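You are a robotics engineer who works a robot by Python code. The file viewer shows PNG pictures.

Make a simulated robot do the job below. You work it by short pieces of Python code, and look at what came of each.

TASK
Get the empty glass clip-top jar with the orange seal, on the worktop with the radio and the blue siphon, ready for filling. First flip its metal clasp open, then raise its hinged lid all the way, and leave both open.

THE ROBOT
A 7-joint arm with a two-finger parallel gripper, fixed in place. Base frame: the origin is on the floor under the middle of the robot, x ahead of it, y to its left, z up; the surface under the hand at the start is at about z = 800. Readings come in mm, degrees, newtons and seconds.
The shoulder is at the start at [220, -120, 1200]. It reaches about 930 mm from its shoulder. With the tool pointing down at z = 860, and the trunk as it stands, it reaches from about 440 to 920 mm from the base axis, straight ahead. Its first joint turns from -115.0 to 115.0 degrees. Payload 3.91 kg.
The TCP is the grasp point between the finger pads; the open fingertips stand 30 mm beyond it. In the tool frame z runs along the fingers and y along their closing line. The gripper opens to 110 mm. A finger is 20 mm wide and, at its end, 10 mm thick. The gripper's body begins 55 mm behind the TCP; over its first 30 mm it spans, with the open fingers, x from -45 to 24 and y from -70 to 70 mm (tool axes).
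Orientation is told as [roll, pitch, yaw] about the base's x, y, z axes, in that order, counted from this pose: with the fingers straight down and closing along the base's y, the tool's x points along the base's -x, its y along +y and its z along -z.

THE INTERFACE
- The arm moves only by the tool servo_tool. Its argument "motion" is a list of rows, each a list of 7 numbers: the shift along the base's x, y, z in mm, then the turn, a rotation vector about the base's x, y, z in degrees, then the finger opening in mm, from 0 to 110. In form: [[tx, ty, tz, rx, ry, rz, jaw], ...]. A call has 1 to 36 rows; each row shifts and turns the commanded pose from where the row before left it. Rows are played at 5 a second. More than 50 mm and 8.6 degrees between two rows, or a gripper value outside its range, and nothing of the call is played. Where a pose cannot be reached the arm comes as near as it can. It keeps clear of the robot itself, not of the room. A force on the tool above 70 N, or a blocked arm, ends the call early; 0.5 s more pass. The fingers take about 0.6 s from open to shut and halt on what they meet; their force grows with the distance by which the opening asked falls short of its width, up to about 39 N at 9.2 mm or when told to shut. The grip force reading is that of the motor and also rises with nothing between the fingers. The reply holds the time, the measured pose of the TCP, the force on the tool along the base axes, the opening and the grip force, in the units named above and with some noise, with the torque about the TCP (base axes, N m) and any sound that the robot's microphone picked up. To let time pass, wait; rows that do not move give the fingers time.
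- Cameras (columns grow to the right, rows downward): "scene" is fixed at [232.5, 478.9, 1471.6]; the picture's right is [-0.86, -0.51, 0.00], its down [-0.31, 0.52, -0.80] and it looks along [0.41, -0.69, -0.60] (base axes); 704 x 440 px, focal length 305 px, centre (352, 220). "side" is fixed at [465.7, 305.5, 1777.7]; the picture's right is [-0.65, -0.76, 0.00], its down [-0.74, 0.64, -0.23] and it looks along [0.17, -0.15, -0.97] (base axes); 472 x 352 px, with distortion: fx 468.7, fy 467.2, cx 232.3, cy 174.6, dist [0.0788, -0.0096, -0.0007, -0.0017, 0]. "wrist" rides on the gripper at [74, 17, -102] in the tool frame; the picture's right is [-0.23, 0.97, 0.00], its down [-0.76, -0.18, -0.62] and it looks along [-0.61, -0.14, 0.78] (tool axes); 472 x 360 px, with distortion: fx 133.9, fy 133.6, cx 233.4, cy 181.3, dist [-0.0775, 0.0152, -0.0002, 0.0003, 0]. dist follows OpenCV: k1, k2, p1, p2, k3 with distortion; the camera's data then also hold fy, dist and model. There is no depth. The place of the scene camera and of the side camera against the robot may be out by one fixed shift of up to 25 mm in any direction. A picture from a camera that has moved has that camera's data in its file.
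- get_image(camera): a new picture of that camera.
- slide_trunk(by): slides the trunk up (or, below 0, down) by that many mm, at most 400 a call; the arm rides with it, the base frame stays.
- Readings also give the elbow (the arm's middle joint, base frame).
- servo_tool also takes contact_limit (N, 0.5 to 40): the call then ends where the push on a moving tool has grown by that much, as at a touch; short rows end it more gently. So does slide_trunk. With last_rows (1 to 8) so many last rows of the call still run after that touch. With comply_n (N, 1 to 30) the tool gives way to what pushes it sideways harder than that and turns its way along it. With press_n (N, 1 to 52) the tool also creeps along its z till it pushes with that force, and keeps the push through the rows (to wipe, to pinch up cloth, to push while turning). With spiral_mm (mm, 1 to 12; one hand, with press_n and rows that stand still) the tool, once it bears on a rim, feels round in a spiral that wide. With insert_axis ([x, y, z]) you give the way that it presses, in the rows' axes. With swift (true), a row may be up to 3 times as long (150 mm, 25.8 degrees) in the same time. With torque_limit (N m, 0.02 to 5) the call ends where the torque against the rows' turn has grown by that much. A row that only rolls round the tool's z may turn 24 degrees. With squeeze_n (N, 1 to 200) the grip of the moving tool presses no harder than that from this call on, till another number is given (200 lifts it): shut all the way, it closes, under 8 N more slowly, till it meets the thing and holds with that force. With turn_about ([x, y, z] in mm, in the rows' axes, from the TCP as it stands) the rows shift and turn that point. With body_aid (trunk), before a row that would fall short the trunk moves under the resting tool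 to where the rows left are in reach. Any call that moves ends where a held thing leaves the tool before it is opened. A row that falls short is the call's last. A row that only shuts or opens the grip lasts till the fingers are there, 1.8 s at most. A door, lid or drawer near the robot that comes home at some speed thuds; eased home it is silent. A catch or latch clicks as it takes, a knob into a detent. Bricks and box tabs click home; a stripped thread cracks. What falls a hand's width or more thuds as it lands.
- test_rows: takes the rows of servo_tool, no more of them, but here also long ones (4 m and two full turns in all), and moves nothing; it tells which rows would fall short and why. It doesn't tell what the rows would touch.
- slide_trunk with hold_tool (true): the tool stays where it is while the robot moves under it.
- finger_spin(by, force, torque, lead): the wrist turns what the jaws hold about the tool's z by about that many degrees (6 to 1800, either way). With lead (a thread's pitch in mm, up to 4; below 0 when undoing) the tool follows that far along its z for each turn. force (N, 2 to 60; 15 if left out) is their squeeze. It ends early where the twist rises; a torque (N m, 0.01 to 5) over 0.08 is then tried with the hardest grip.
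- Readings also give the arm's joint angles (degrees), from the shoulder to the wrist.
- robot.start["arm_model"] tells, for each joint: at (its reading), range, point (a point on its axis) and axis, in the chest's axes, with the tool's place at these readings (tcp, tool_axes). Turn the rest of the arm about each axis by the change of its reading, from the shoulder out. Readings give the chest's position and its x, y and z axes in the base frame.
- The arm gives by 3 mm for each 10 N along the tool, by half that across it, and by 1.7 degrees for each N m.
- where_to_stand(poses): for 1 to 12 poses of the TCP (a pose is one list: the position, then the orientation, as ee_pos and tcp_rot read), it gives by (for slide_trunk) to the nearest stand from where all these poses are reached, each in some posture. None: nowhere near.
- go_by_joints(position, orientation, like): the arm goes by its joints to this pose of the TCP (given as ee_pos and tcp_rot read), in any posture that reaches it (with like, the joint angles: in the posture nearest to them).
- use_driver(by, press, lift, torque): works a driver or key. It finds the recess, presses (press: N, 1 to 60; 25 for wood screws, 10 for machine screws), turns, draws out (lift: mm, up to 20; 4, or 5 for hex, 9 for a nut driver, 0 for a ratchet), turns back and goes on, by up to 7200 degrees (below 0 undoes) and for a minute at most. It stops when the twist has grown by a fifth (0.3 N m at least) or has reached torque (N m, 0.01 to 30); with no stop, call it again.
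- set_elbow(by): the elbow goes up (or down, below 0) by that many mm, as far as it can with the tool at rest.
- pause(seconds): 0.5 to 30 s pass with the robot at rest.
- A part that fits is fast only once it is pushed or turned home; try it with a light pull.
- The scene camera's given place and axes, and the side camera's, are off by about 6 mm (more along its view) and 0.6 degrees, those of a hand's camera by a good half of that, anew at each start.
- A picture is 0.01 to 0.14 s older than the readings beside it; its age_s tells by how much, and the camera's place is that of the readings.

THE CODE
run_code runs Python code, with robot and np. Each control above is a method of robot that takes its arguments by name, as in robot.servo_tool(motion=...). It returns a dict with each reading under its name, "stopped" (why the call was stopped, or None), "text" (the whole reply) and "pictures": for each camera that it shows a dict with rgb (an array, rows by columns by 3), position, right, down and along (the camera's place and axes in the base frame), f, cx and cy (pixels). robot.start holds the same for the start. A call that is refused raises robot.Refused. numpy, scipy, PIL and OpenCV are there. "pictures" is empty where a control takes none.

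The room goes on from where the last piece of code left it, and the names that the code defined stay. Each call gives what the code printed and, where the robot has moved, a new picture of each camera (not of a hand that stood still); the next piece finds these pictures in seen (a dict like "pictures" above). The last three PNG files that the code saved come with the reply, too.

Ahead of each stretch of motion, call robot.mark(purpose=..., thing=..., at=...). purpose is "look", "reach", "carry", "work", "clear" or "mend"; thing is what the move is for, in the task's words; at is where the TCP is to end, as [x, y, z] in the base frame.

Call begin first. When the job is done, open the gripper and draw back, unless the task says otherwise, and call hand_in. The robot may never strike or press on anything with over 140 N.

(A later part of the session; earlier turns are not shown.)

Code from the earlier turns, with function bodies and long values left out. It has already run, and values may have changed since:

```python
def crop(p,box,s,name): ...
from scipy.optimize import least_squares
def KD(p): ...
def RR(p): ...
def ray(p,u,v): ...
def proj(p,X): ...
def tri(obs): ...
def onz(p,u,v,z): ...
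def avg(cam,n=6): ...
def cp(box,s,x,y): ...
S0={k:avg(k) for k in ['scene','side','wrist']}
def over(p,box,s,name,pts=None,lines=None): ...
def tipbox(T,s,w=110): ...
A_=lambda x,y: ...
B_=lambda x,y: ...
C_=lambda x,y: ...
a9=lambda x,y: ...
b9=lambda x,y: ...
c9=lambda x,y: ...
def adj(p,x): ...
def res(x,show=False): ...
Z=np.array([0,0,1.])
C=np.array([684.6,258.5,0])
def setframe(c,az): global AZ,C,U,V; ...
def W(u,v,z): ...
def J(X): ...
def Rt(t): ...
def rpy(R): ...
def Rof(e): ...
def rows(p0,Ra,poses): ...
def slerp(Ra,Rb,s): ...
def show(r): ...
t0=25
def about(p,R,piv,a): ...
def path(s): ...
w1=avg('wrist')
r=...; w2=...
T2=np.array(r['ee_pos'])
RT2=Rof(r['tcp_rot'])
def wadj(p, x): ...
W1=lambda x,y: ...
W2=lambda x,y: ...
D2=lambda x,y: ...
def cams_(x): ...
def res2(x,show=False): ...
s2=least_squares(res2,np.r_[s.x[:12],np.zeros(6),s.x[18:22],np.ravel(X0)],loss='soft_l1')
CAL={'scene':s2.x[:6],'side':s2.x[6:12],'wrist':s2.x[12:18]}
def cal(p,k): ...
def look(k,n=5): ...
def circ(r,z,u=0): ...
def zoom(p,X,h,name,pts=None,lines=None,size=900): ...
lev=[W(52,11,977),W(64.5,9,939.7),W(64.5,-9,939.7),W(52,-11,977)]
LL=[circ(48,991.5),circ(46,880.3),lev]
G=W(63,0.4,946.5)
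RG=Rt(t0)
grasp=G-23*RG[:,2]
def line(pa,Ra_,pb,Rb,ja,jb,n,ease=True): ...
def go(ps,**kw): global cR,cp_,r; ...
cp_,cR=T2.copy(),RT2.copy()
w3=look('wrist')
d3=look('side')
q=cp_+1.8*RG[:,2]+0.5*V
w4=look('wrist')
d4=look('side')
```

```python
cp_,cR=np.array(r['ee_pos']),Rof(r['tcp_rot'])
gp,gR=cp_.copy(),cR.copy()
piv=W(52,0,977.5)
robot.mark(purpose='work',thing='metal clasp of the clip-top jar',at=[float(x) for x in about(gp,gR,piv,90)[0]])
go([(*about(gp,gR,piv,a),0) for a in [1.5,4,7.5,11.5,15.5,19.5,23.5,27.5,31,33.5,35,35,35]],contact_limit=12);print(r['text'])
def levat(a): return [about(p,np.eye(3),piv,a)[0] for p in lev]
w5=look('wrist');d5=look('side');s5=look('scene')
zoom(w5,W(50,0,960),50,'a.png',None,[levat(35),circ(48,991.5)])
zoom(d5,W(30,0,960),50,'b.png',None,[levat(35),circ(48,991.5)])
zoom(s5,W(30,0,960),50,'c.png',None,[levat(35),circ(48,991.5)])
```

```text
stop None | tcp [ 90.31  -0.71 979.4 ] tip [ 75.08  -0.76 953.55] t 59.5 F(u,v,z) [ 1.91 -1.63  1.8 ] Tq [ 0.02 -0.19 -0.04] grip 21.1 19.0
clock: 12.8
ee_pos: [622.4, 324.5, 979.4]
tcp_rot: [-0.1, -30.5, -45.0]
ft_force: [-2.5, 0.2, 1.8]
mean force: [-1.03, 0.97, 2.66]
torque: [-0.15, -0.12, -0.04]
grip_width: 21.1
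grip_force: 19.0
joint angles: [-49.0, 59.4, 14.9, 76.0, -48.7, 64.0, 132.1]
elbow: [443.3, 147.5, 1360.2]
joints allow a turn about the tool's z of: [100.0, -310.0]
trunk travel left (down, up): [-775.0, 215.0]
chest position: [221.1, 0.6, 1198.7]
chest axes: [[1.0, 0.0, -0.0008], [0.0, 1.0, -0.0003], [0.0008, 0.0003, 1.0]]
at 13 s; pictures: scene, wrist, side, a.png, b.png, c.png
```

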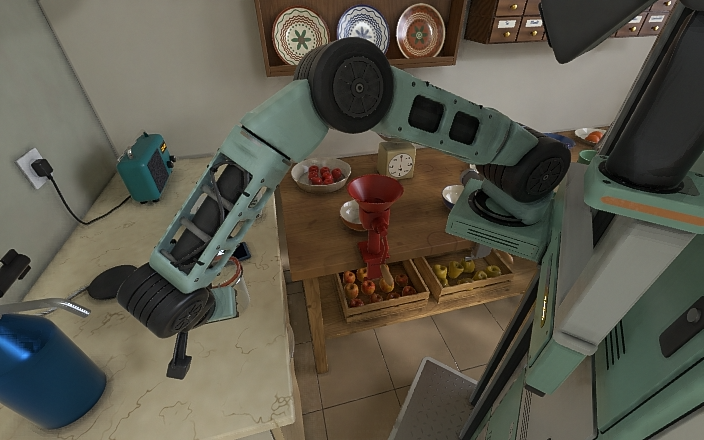

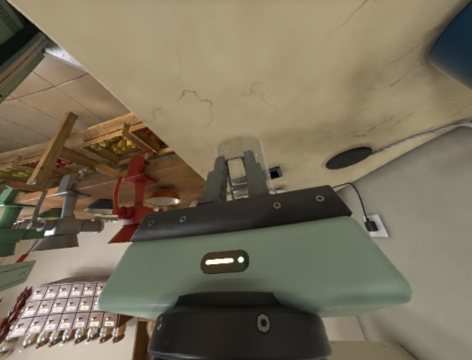

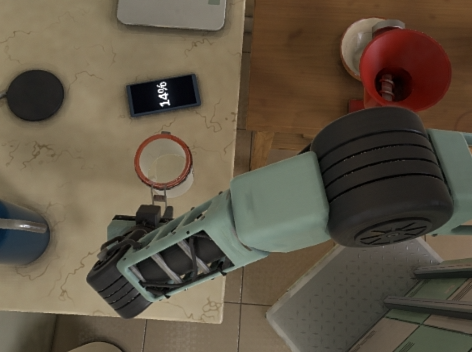

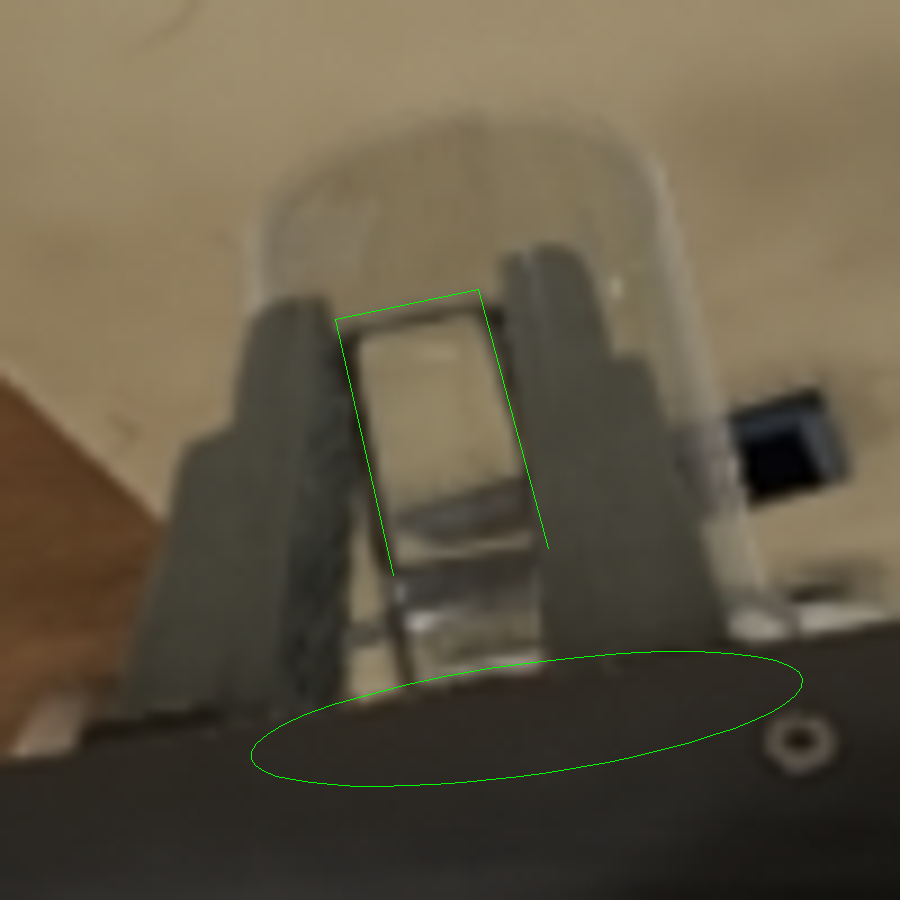

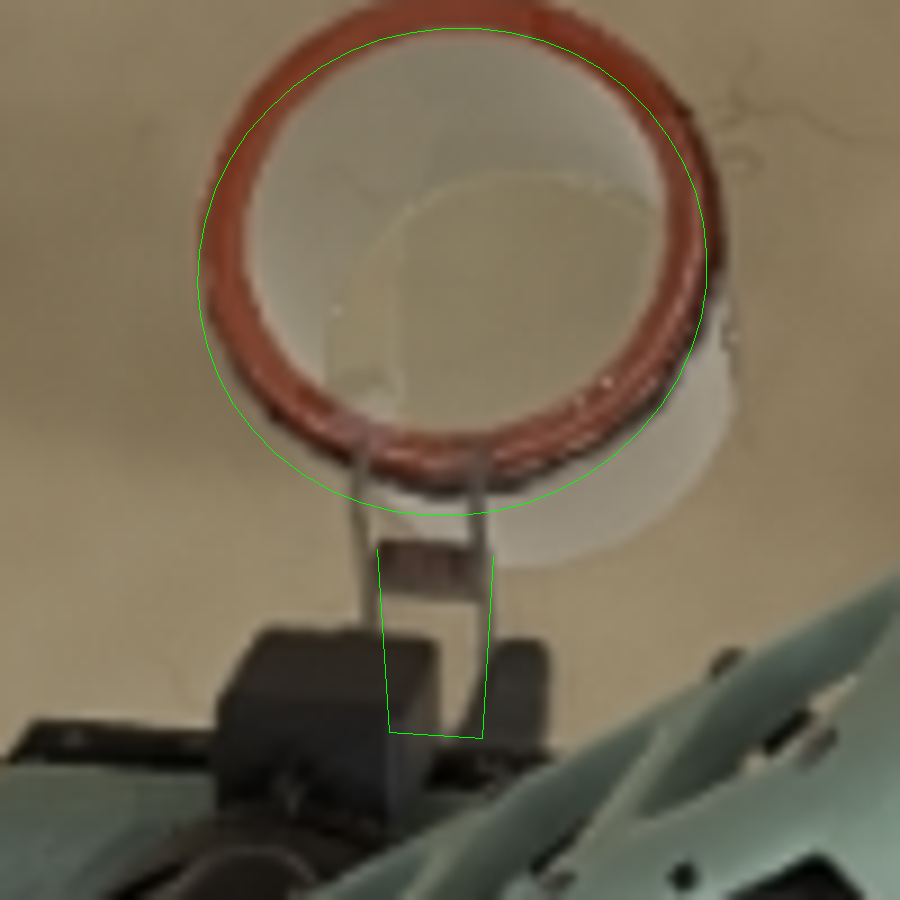

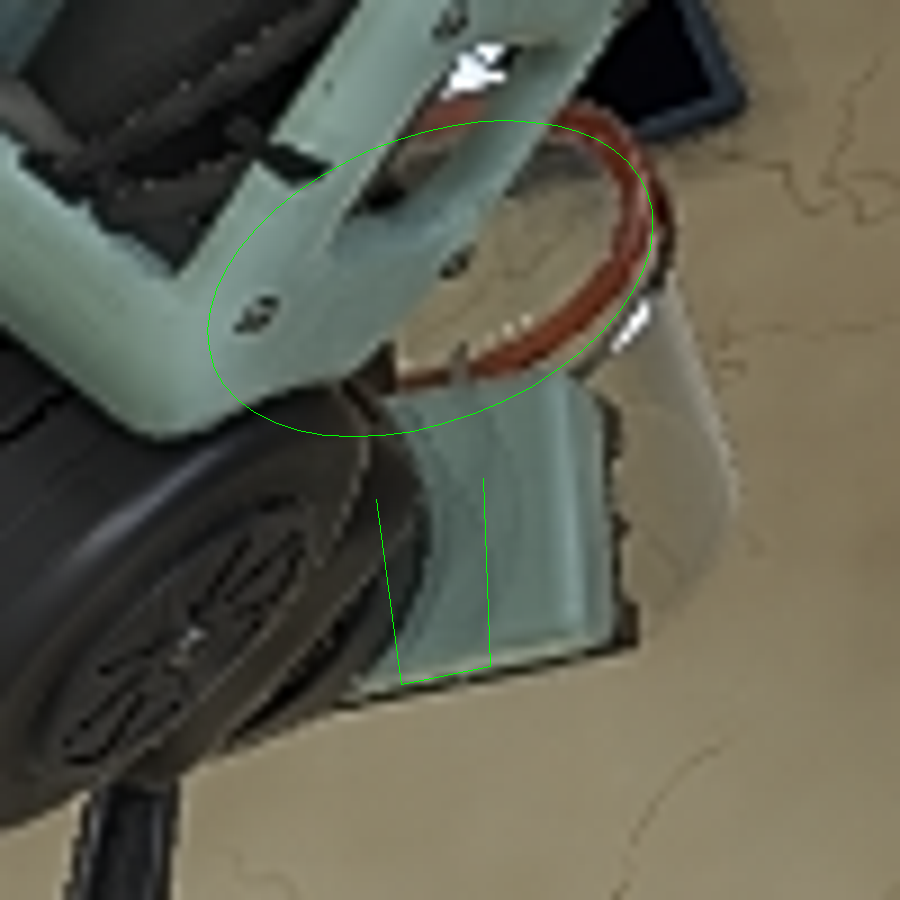

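```python
def ringfit(p,z=991.5,guess=(0,0),rmid=44.3):
    # centre of the orange seal on plane z
    im=p['rgb'];ys,xs=np.nonzero((im[...,0]>1.6*im[...,1])&(im[...,0]>1.9*im[...,2])&(im[...,0]>80))
    c=proj(p,W(*guess,z))[0];k=np.hypot(xs-c[0],ys-c[1])<40
    X=J(np.array([onz(p,x,y,z) for x,y in zip(xs[k],ys[k])]))[:,:2]
    f=least_squares(lambda q:np.hypot(*(X-q[:2]).T)-q[2],[*guess,44.],loss='soft_l1')
    return f.x
for n,p in[('d0',cal(S0['side'],'side')),('d3',d3),('d4',d4),('d5',d5)]:print(n,ringfit(p))
def zb(p,X,h,size=900):
    u,v=proj(p,X)[0];u,v=int(u),int(v);sc_=max(1,size//(2*h));b=(u-h,v-h)
    return lambda x,y:(p,*cp(b,sc_,x,y))
def onv(o,v=0):
    p,a,b=o;O,d=ray(p,a,b);return J(O+d*((v-(O-C)@V)/(d@V)))
a4=zb(w4,W(55,0,955),45);b4=zb(d4,W(30,0,960),50);a5=zb(w5,W(50,0,960),50);b5=zb(d5,W(30,0,960),50)
for n,o in [('plate4',[a4(508,615),b4(432,556)]),('end4',[a4(445,345),b4(450,652)]),('plate5',[a5(465,512),b5(432,568)])]:
    X,e=tri(o);print(n,J(X),e)
zoom(d5,W(45,0,985),22,'a.png');zoom(d3,W(52,0,985),22,'b.png');zoom(w5,W(60,0,965),28,'c.png')
```

```text
d0 [-0.42  0.43 44.26]
d3 [-0.41  0.29 44.22]
d4 [-0.56  0.75 44.19]
d5 [-7.52  0.11 44.32]
plate4 [ 52.67   0.97 975.81] [0.2, 0.2]
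end4 [ 65.26   1.39 940.64] [0.3, 0.3]
plate5 [ 54.12   0.93 970.33] [0.5, 0.5]
at 13 s; pictures: a.png, b.png, c.png
```

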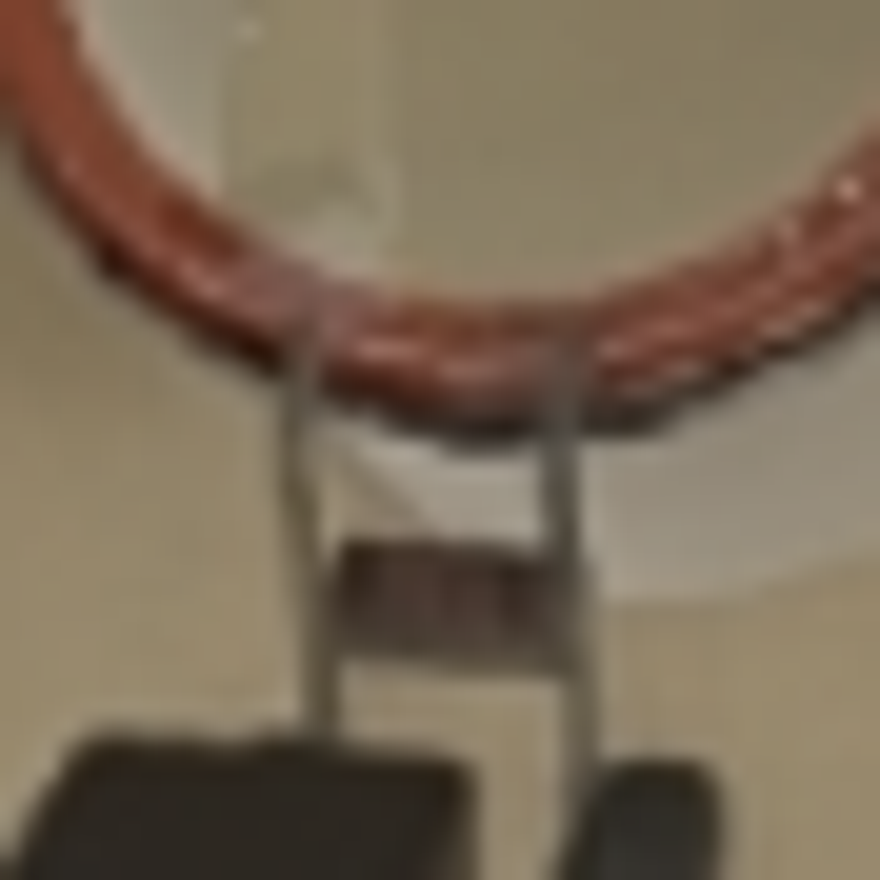

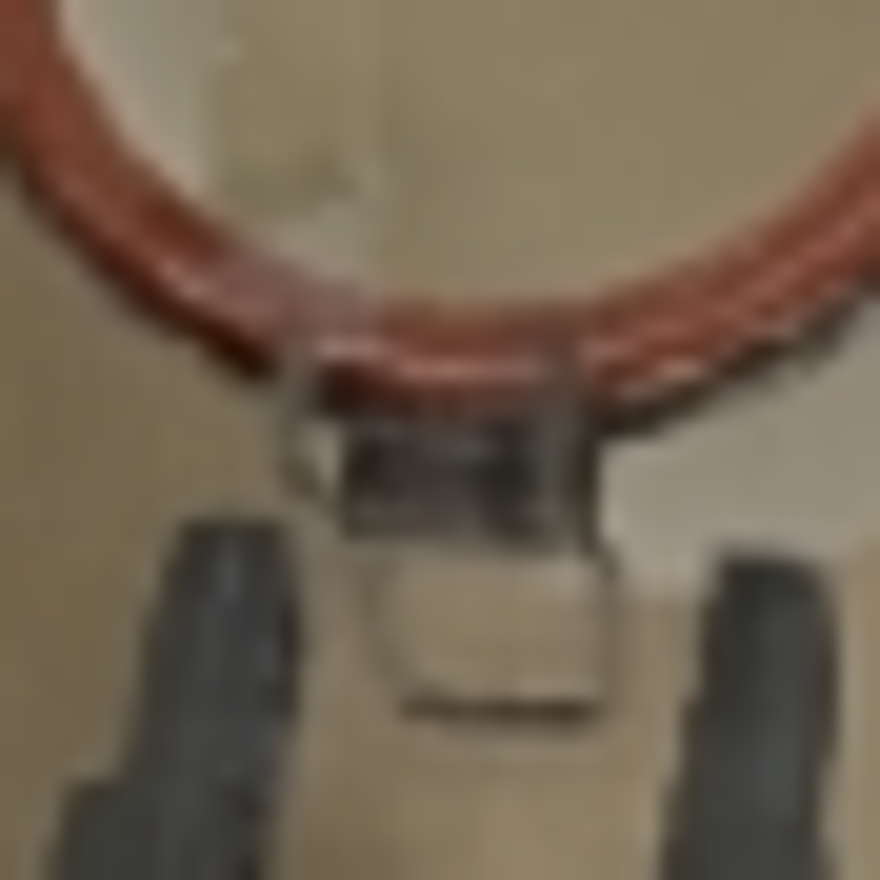

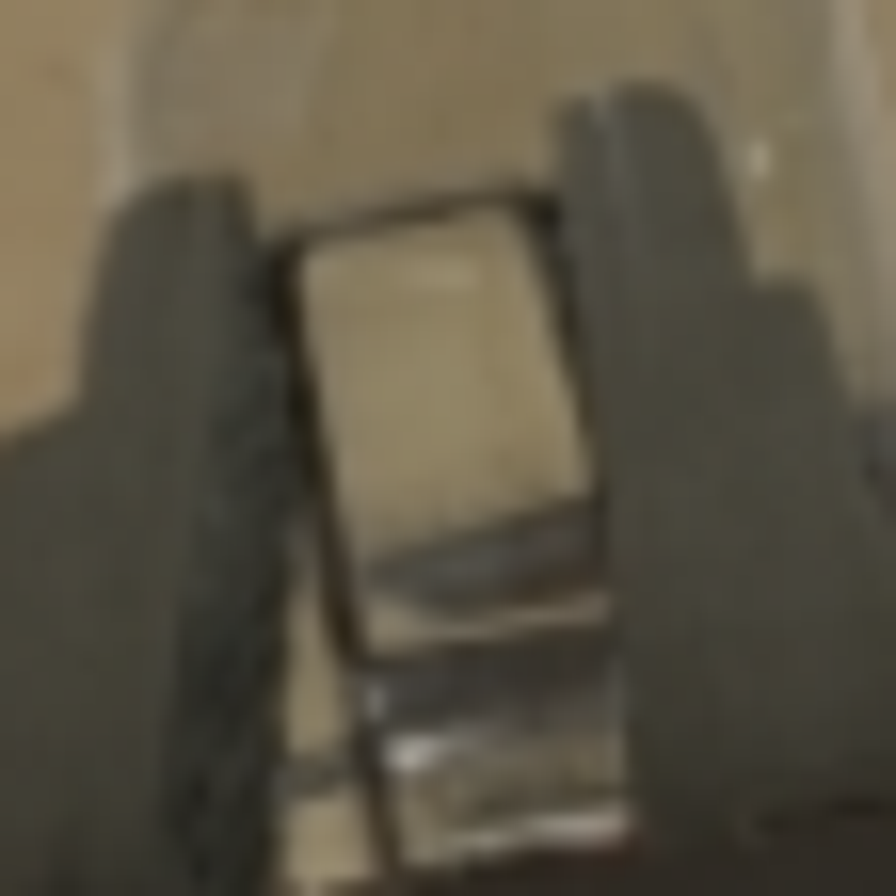

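```python
c5=zb(w5,W(60,0,965),28);e5=zb(d5,W(45,0,985),22);e3=zb(d3,W(52,0,985),22)
for y in (680,700,720):
    X,e=tri([c5(495,y),e5(455,607)]);print(J(X),e)
r5=r;T5=np.array(r['ee_pos']);R5=Rof(r['tcp_rot'])
def rot2(p,c,a):
    a=np.radians(a);d=np.array(p)-c;return c+np.array([d[0]*np.cos(a)-d[1]*np.sin(a),d[0]*np.sin(a)+d[1]*np.cos(a)])
end0=np.array([65.26,940.64]);pl0=np.array([52.67,975.8]);gr0=end0+(pl0-end0)*0.33
grT=gR.T@(W(gr0[0],1,gr0[1])-gp); gr5=J(T5+R5@grT);print('grip pt',gr5)
def rs(x):
    f=lambda p:rot2(p,x[:2],x[2])+[-7,0]
    g=lambda p:W(f(p)[0],0.7,f(p)[1])
    o=[]
    for P_,ob,w in[(pl0,c5(495,695),1),(pl0,e5(455,607),.5),(end0,c5(410,215),.5)]:
        o+=list((proj(ob[0],g(P_))[0]-ob[1:])/w)
    o+=list((f(gr0)-gr5[[0,2]])/1.5)
    return o
f=least_squares(rs,[48,998,30]);print(f.x,np.array(rs(f.x)),np.sqrt(np.diag(np.linalg.inv(f.jac.T@f.jac))))
```

```text
[ 56.37  -0.14 981.04] [0.2, 0.2]
[ 56.66  -0.37 982.7 ] [0.1, 0.1]
[ 56.94  -0.59 984.35] [0.1, 0.1]
grip pt [ 73.99  -1.27 963.21]
[  42.44 1005.83   22.77] [ 0.93 -0.25 -0.9  -0.1  -0.69 -0.09 -0.4   0.29] [5.03 7.03 4.19]
at 13 s; pictures: none, as the robot has not moved
```

```python
cp_,cR=T5.copy(),R5.copy()
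piv=W(37,0,1002)
robot.mark(purpose='work',thing='metal clasp of the clip-top jar',at=[float(x) for x in about(T5,R5,piv,65)[0]])
ang=[1.5,4.5,9,14,19,24,29,33.5,37,39,40,40,40]
ps=[(about(T5,R5,piv,a)[0]+(Z*0.8+V*0.7)*min(1,a/10),about(T5,R5,piv,a)[1],0) for a in ang]
go(ps);print(r['text'])
def wrench(r,at):
    F=np.array(r.get('mean force',r['ft_force']));M=np.array(r['torque'])+np.cross(np.array(r['ee_pos'])-at,F)/1000
    return np.array([F@U,F@V,F@Z]),round(float(M@V),3)
print(wrench(r,piv))
w6=look('wrist');d6=look('side');s6=look('scene')
zoom(w6,W(50,0,985),50,'a.png',[piv],[circ(48,991.5,-7)])
zoom(d6,W(30,0,980),50,'b.png',[piv],[circ(48,991.5,-7)])
zoom(s6,W(30,0,980),50,'c.png',[piv],[circ(48,991.5,-7)])
```

```text
stop None | tcp [  91.16    0.85 1019.4 ] tip [ 96.26   0.84 989.84] t 99.8 F(u,v,z) [ 0.42 -1.27  0.2 ] Tq [-0.17  0.03  0.04] grip 21.1 19.1
clock: 15.5
ee_pos: [622.9, 326.2, 1019.4]
tcp_rot: [0.0, 9.8, -44.9]
ft_force: [-1.2, -0.6, 0.2]
mean force: [0.43, -0.25, -0.27]
torque: [0.14, -0.1, 0.04]
grip_width: 21.1
grip_force: 19.1
joint angles: [-22.3, 56.7, 38.6, 80.5, -27.6, 52.7, 108.5]
elbow: [523.5, 29.9, 1386.2]
joints allow a turn about the tool's z of: [110.0, -300.0]
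trunk travel left (down, up): [-775.0, 215.0]
chest position: [221.2, -0.3, 1199.3]
chest axes: [[1.0, 0.0, -0.0011], [0.0, 1.0, -0.0001], [0.0011, 0.0001, 1.0]]
(array([-0.48,  0.13, -0.27]), 0.022)
at 16 s; pictures: scene, wrist, side, a.png, b.png, c.png
```

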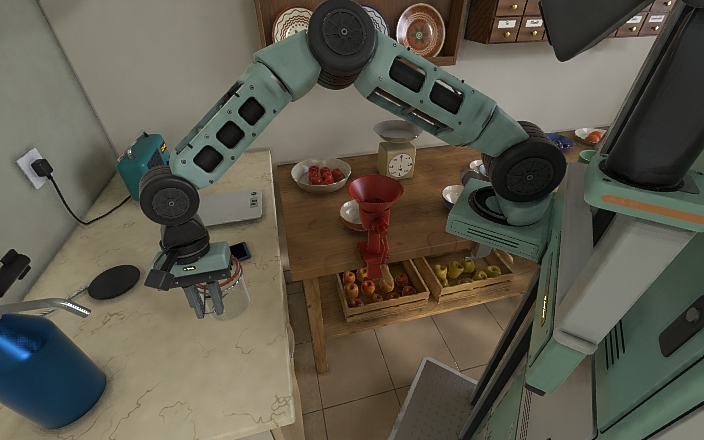

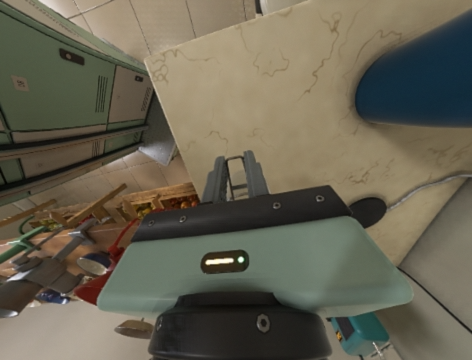

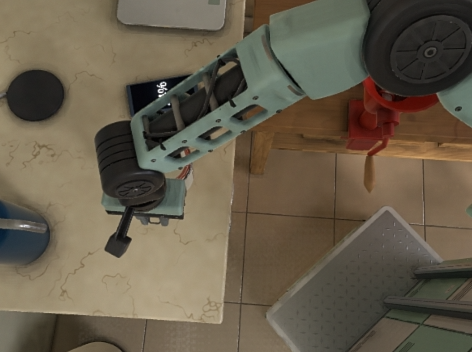

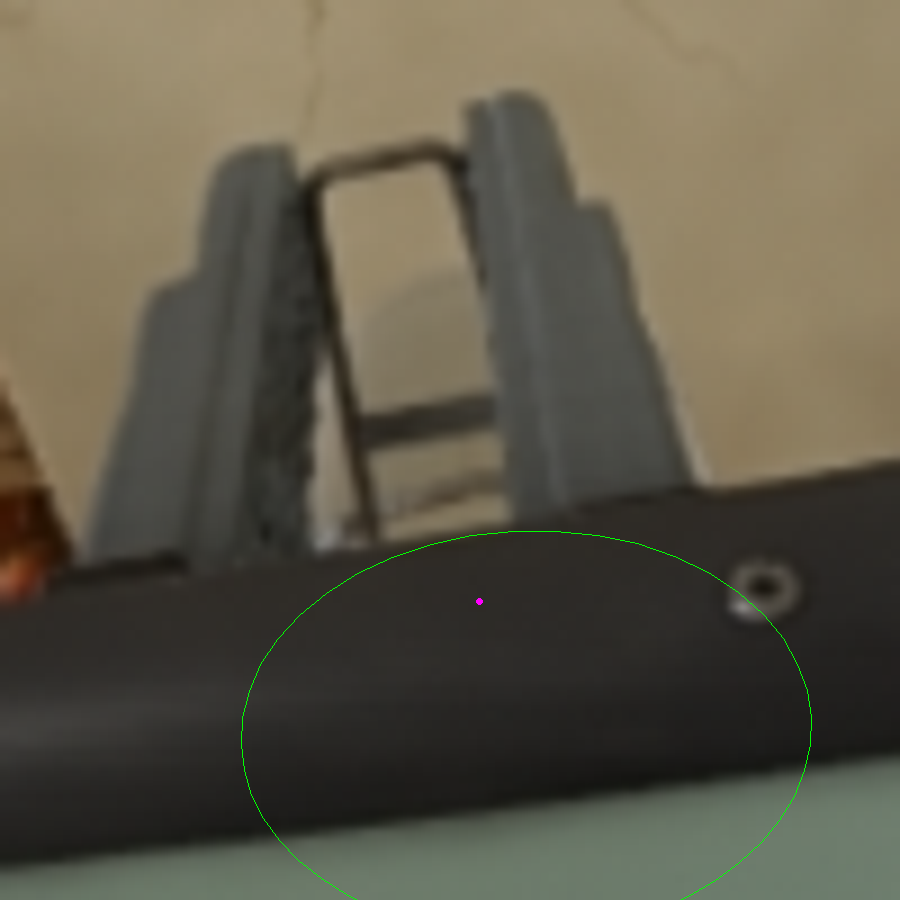

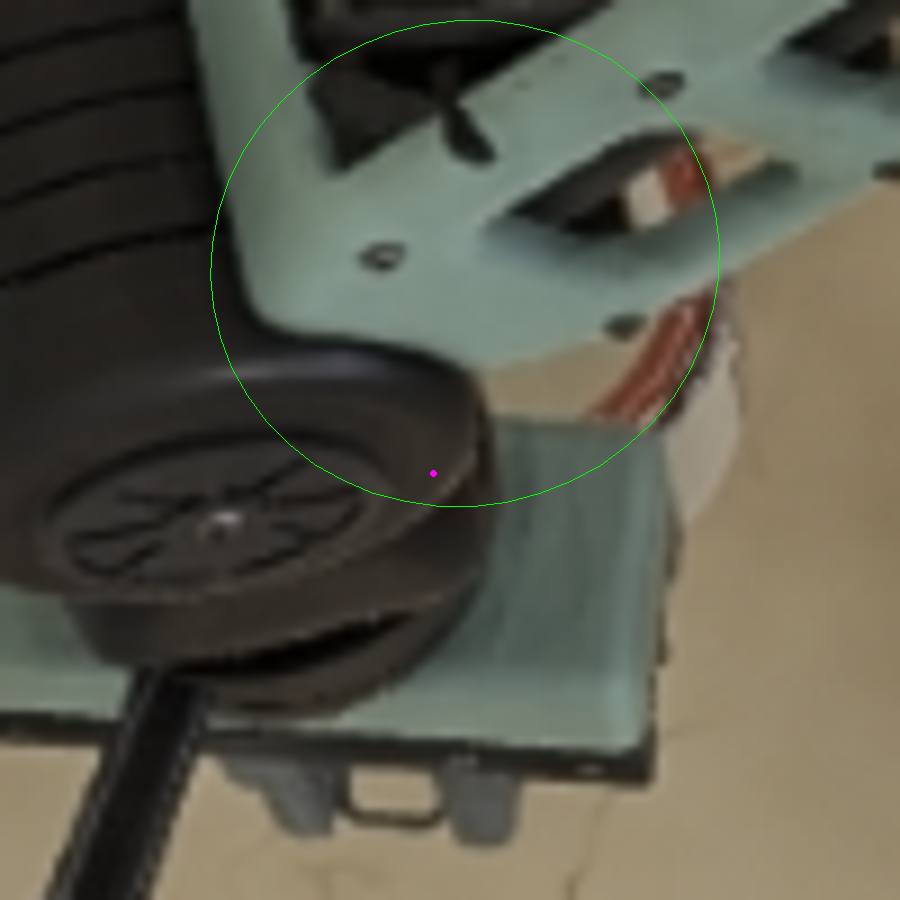

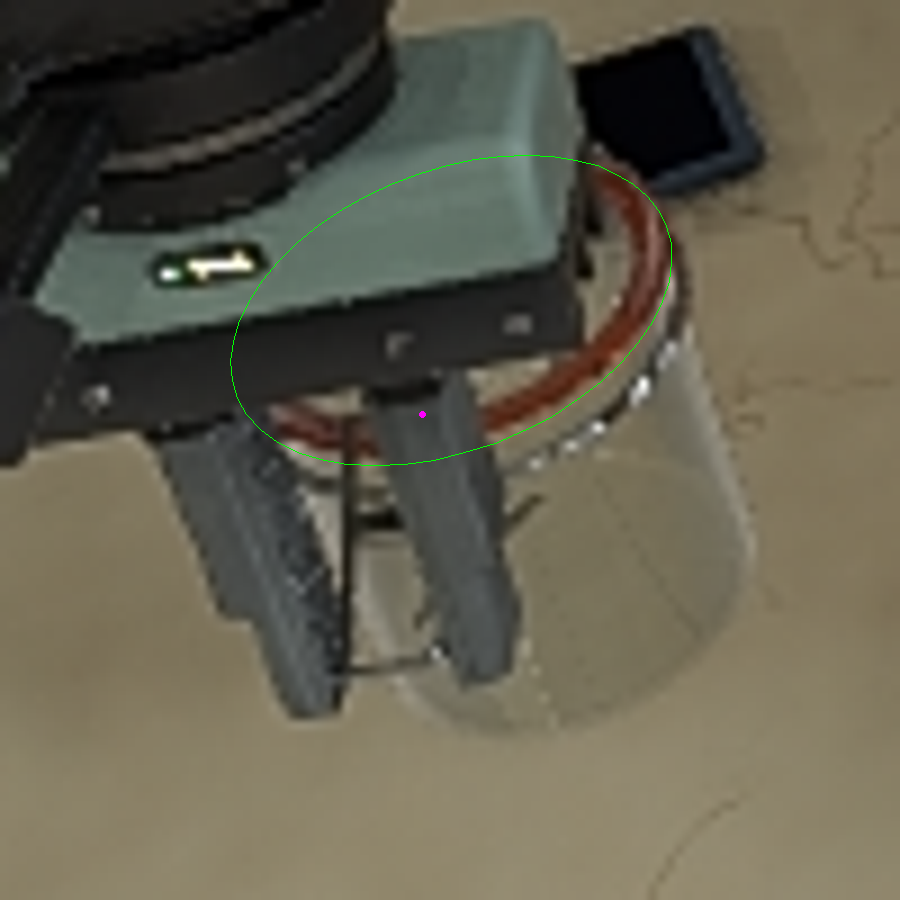

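```python
T6,R6=cp_.copy(),cR.copy()
piv=W(36.5,0,1002.5)
ang=[1.5,4,7.5,11,14.5,18,21.5,25,28.5,32,35.5,39,42.5,45,45,45]
ps=[(*about(T6,R6,piv,a),0) for a in ang]
tst=robot.test_rows(motion=rows(cp_,cR,ps))['text'];print(tst)
robot.mark(purpose='work',thing='metal clasp of the clip-top jar',at=[float(x) for x in ps[-1][0]])
go(ps,torque_limit=0.1);print(r['text'])
print(wrench(r,piv))
w7=look('wrist');d7=look('side');s7=look('scene')
zoom(w7,W(60,0,1010),50,'a.png',[piv],[circ(48,991.5,-7)])
zoom(d7,W(30,0,990),50,'b.png',[piv],[circ(48,991.5,-7)])
zoom(s7,W(30,0,990),50,'c.png',[piv],[circ(48,991.5,-7)])
```

```text
every row is in reach
stop stopped in row 4: the torque grew by the amount asked; the commanded pose is now the measured one | tcp [  88.54    0.21 1023.3 ] tip [ 96.71   0.26 994.43] t 105.8 F(u,v,z) [ 0.92 -0.07  0.  ] Tq [-0.06  0.    0.03] grip 21.1 19.0
clock: 16.8
ee_pos: [624.3, 323.9, 1023.3]
tcp_rot: [0.1, 15.8, -45.0]
ft_force: [-0.7, 0.6, 0.0]
torque: [0.04, -0.04, 0.03]
grip_width: 21.1
grip_force: 19.0
joint angles: [-18.4, 58.0, 42.0, 80.3, -23.9, 52.6, 104.1]
elbow: [532.3, 11.7, 1377.2]
joints allow a turn about the tool's z of: [110.0, -300.0]
trunk travel left (down, up): [-775.0, 215.0]
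chest position: [221.2, -0.3, 1199.2]
chest axes: [[1.0, -0.0001, -0.0011], [0.0001, 1.0, -0.0001], [0.0011, 0.0001, 1.0]]
stopped in row 4: the torque grew by the amount asked; the commanded pose is now the measured one
(array([ 0.92, -0.07,  0.  ]), -0.019)
at 17 s; pictures: scene, wrist, side, a.png, b.png, c.png
```

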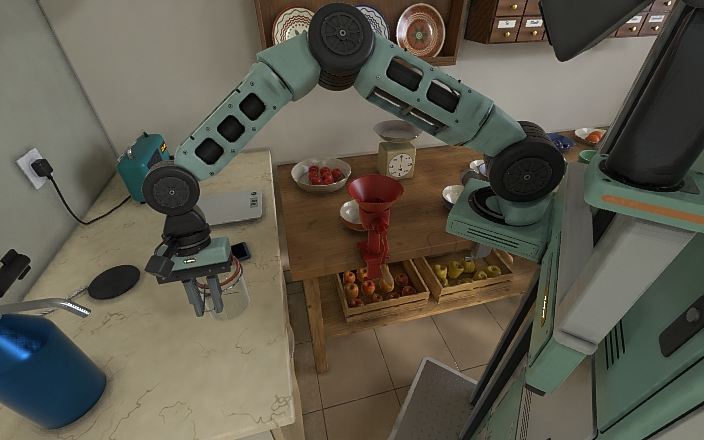

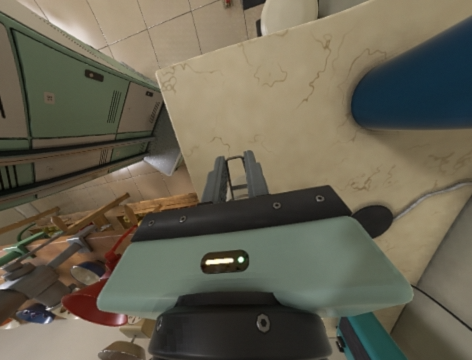

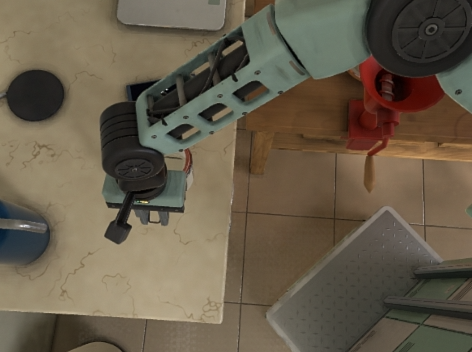

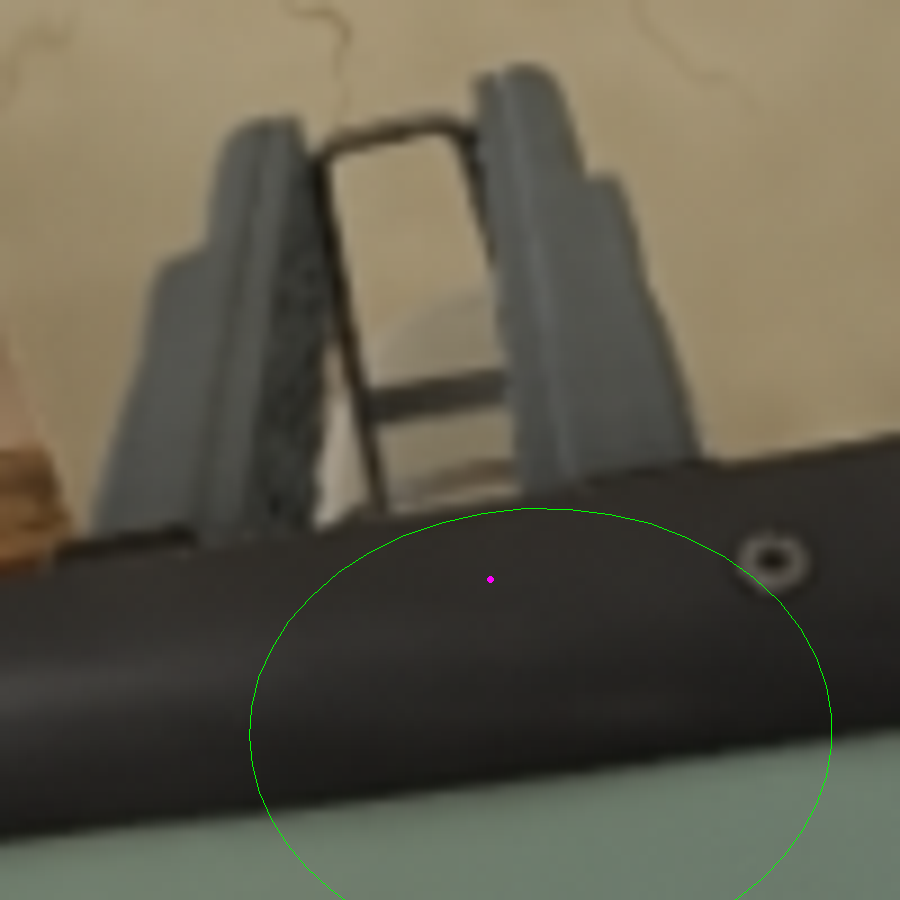

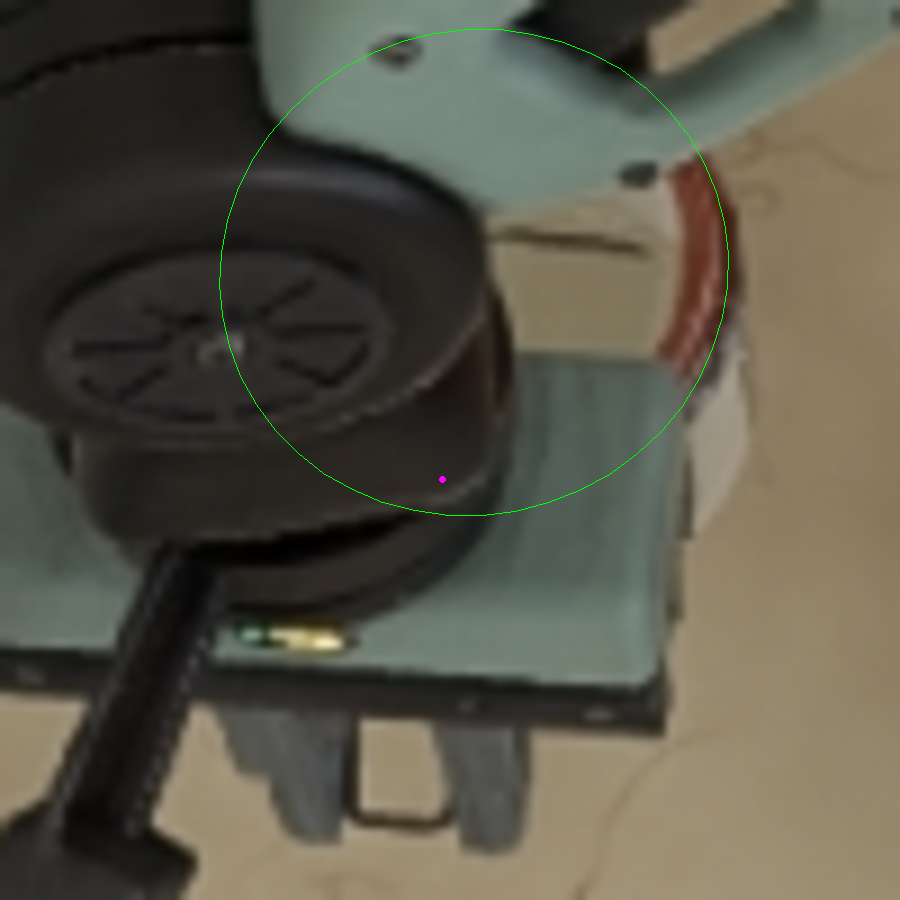

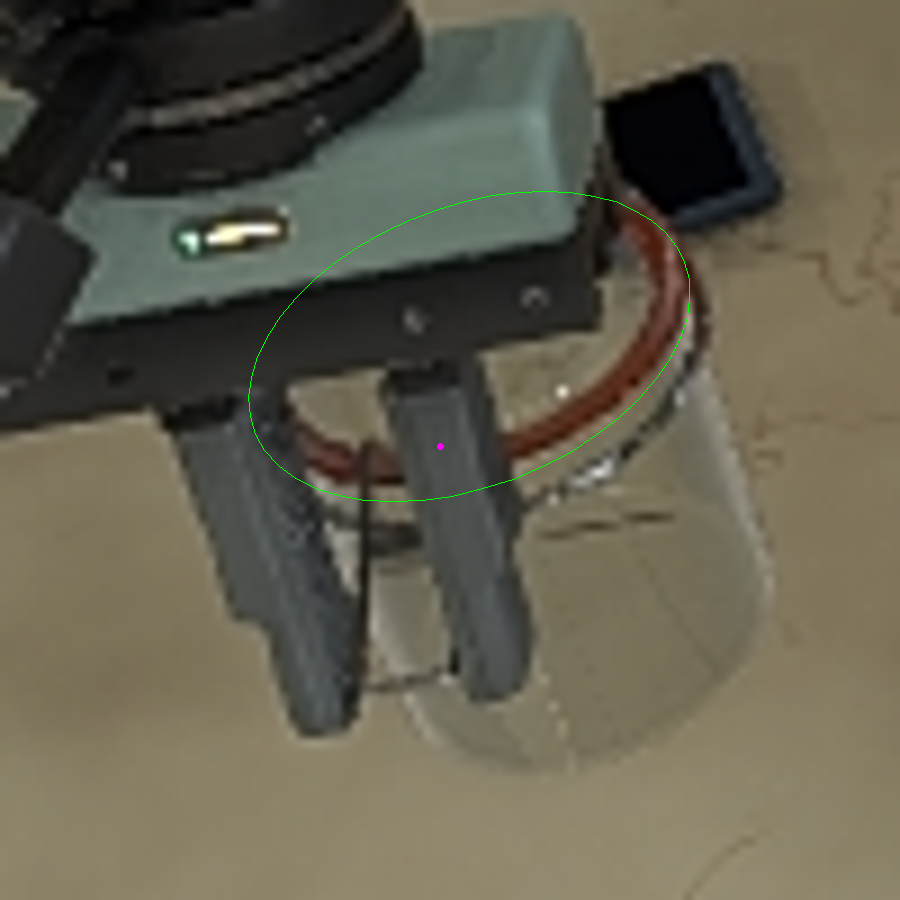

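```python
T7,R7=cp_.copy(),cR.copy()
piv=W(36,0,1003)
ang=[1.5,4.5,8.5,12.5,16.5,20.5,24,26,27,27,27]
ps=[(*about(T7,R7,piv,a),0) for a in ang]
go(ps);print(r['text'])
print(wrench(r,piv))
w8=look('wrist');d8=look('side');s8=look('scene')
over(w8,(195,135,285,225),10,'a.png')
zoom(d8,W(30,0,990),50,'b.png',[piv],[circ(48,991.5,-7)])
zoom(s8,W(30,0,990),50,'c.png',[piv],[circ(48,991.5,-7)])
```

```text
stop None | tcp [  74.12   -0.78 1045.3 ] tip [  94.31   -0.68 1023.11] t 132.3 F(u,v,z) [0.78 0.78 1.1 ] Tq [-0.08 -0.13  0.06] grip 21.1 18.4
clock: 19.1
ee_pos: [633.8, 313.0, 1045.3]
tcp_rot: [0.2, 42.3, -45.0]
ft_force: [0.0, 1.1, 1.1]
mean force: [-0.11, 0.84, 1.03]
torque: [-0.04, -0.15, 0.06]
grip_width: 21.1
grip_force: 18.4
joint angles: [-3.9, 68.1, 56.3, 77.3, -10.4, 56.9, 88.0]
elbow: [580.1, -63.9, 1321.2]
joints allow a turn about the tool's z of: [120.0, -290.0]
trunk travel left (down, up): [-775.0, 215.0]
chest position: [221.2, -0.5, 1199.2]
chest axes: [[1.0, 0.0, -0.0011], [0.0, 1.0, 0.0001], [0.0011, -0.0001, 1.0]]
(array([0.67, 0.52, 1.03]), -0.124)
at 19 s; pictures: scene, wrist, side, a.png, b.png, c.png
```

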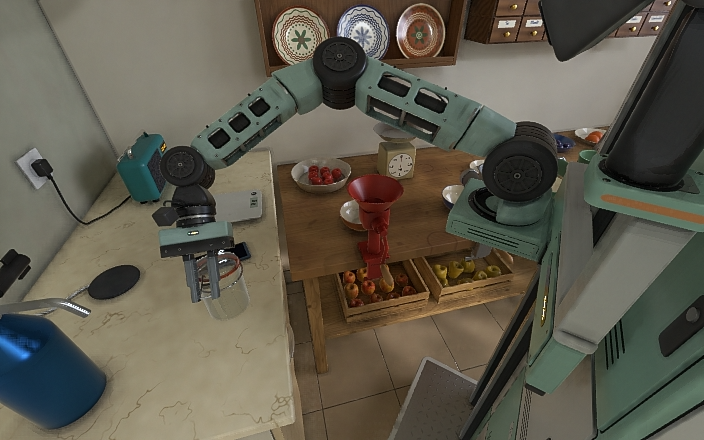

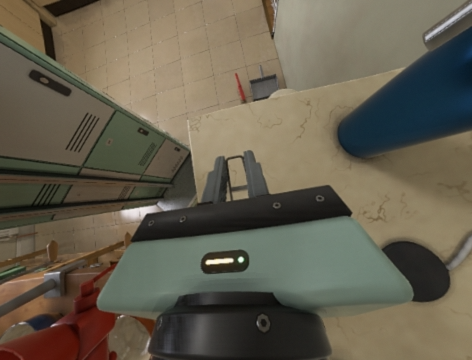

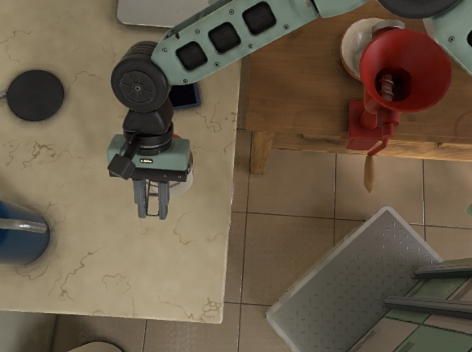

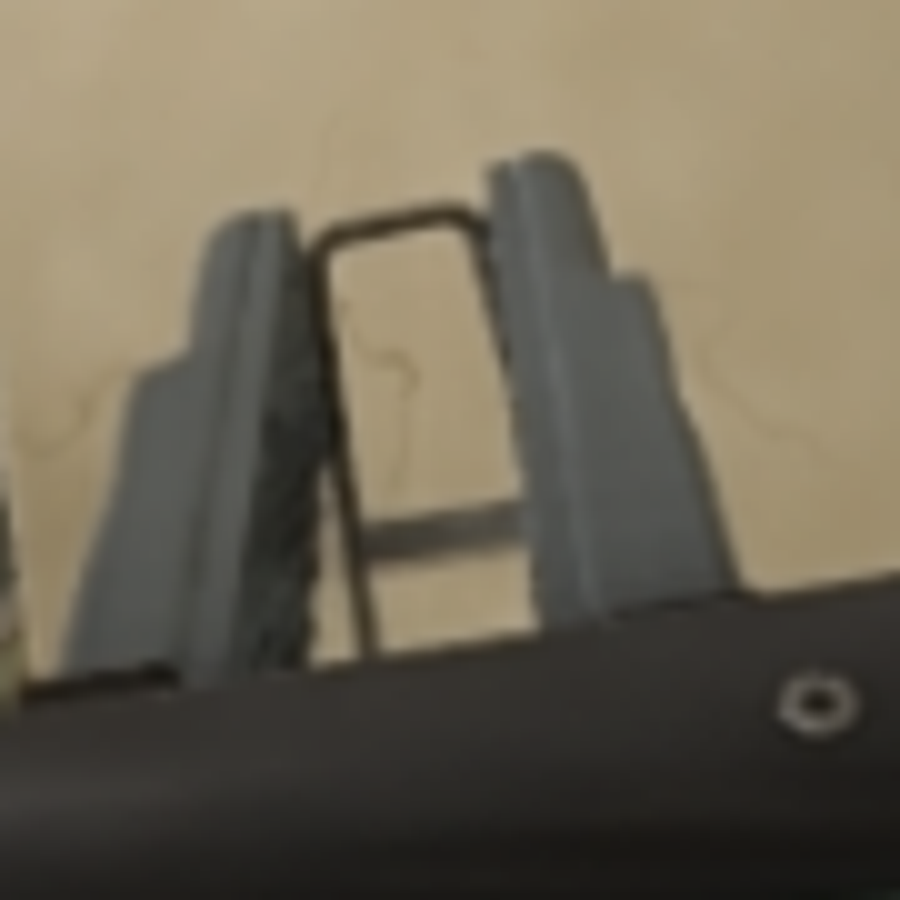

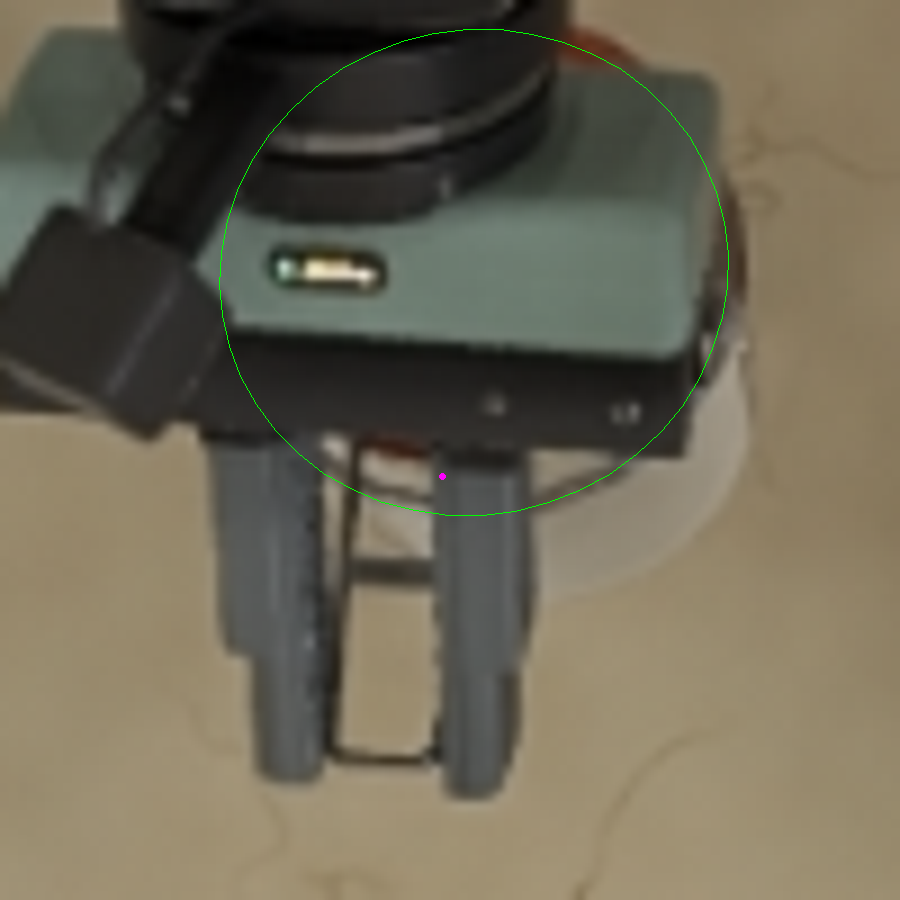

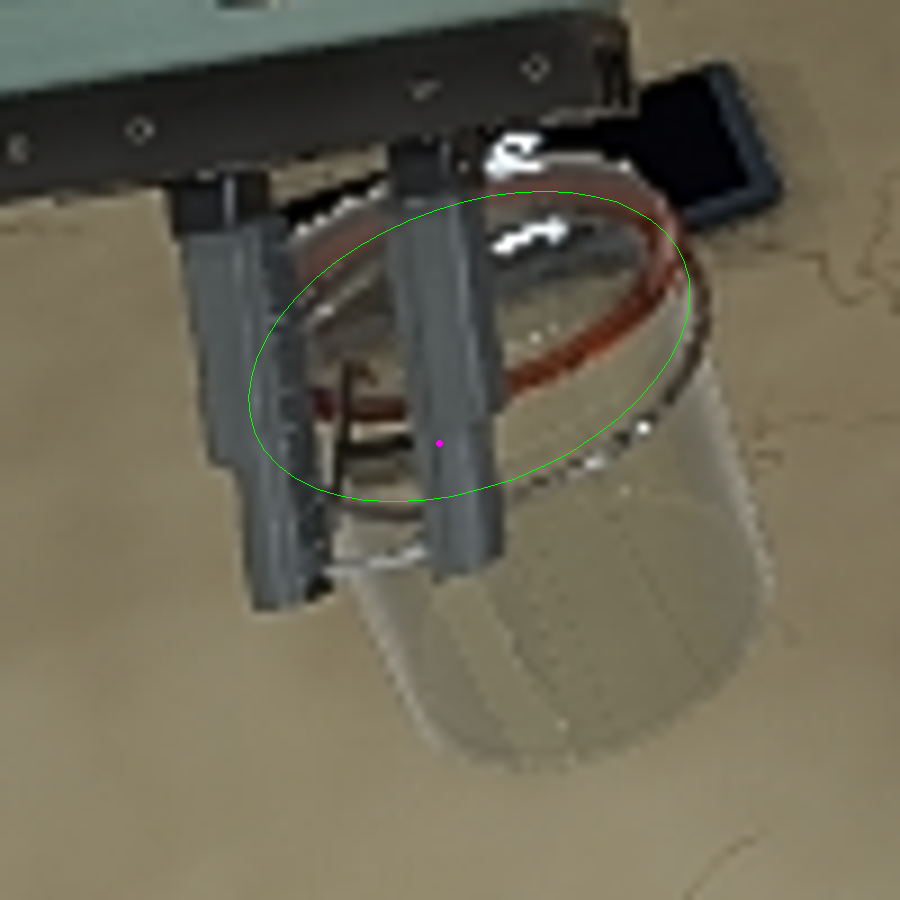

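```python
r8=r;T8=np.array(r['ee_pos']);R8=Rof(r['tcp_rot'])
HZ=992.4;HU=-51.0
def lidpt(u,v,z,ju,jv,al):
    q=rot2([u,z],np.array([HU,HZ]),al);return W(q[0]+ju,v+jv,q[1])
def lidring(rad,z,ju,jv,al,n=97): return np.array([lidpt(rad*np.cos(a),rad*np.sin(a),z,ju,jv,al) for a in np.linspace(0,2*np.pi,n)])
def redpix(p,X,h=45):
    im=p['rgb'];ys,xs=np.nonzero((im[...,0]>1.6*im[...,1])&(im[...,0]>1.9*im[...,2])&(im[...,0]>60))
    c=proj(p,X)[0];k=np.hypot(xs-c[0],ys-c[1])<h;return np.c_[xs[k],ys[k]].astype(float)
from scipy.spatial import cKDTree
def lidfit(views,x0):
    px=[redpix(p,W(-30,0,1010),55) for p in views]
    def f(x): return np.concatenate([cKDTree(proj(p,lidring(44.3,991.5,*x,n=700))).query(q)[0] for p,q in zip(views,px) if len(q)])
    return least_squares(f,x0,loss='soft_l1',diff_step=None,x_scale=1).x
print(lidfit([cal(S0['scene'],'scene'),cal(S0['side'],'side')],[0,0,1.]))
print(lidfit([s7,d7],[-7,0,2.]))
x8=lidfit([s8,d8],[-7,0,10.]);print(x8)
b8=zb(d8,W(30,0,990),50);c8=zb(s8,W(30,0,990),50);a8=lambda x,y:(w8,*cp((195,135),10,x,y))
for n,o in[('end',[a8(392,222),b8(385,757),c8(378,562)]),('plate',[a8(455,532),b8(402,574),c8(398,443)])]:
    X,e=tri(o);print(n,J(X),e)
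print('hooktipP',onv(c8(348,365),11.5))
zoom(s8,W(0,0,980),42,'a.png',[lidpt(44,11.5,1002,*x8),lidpt(HU,0,HZ,*x8)],[lidring(44.3,991.5,*x8)])
zoom(cal(S0['wrist'],'wrist'),W(-50,0,990),16,'b.png',[W(HU,0,HZ)])
zoom(d3,W(-50,0,990),16,'c.png',[W(HU,0,HZ)])
```

```text
[-0.18  0.03  0.32]
[-10.01   0.65   1.09]
[-10.85   0.    11.48]
end [  94.8    -1.48 1034.46] [1.9, 1.6, 1.7]
plate [  60.88   -0.48 1030.53] [1.3, 1.2, 1.5]
hooktipP [  33.66   11.5  1028.55]
at 19 s; pictures: a.png, b.png, c.png
```

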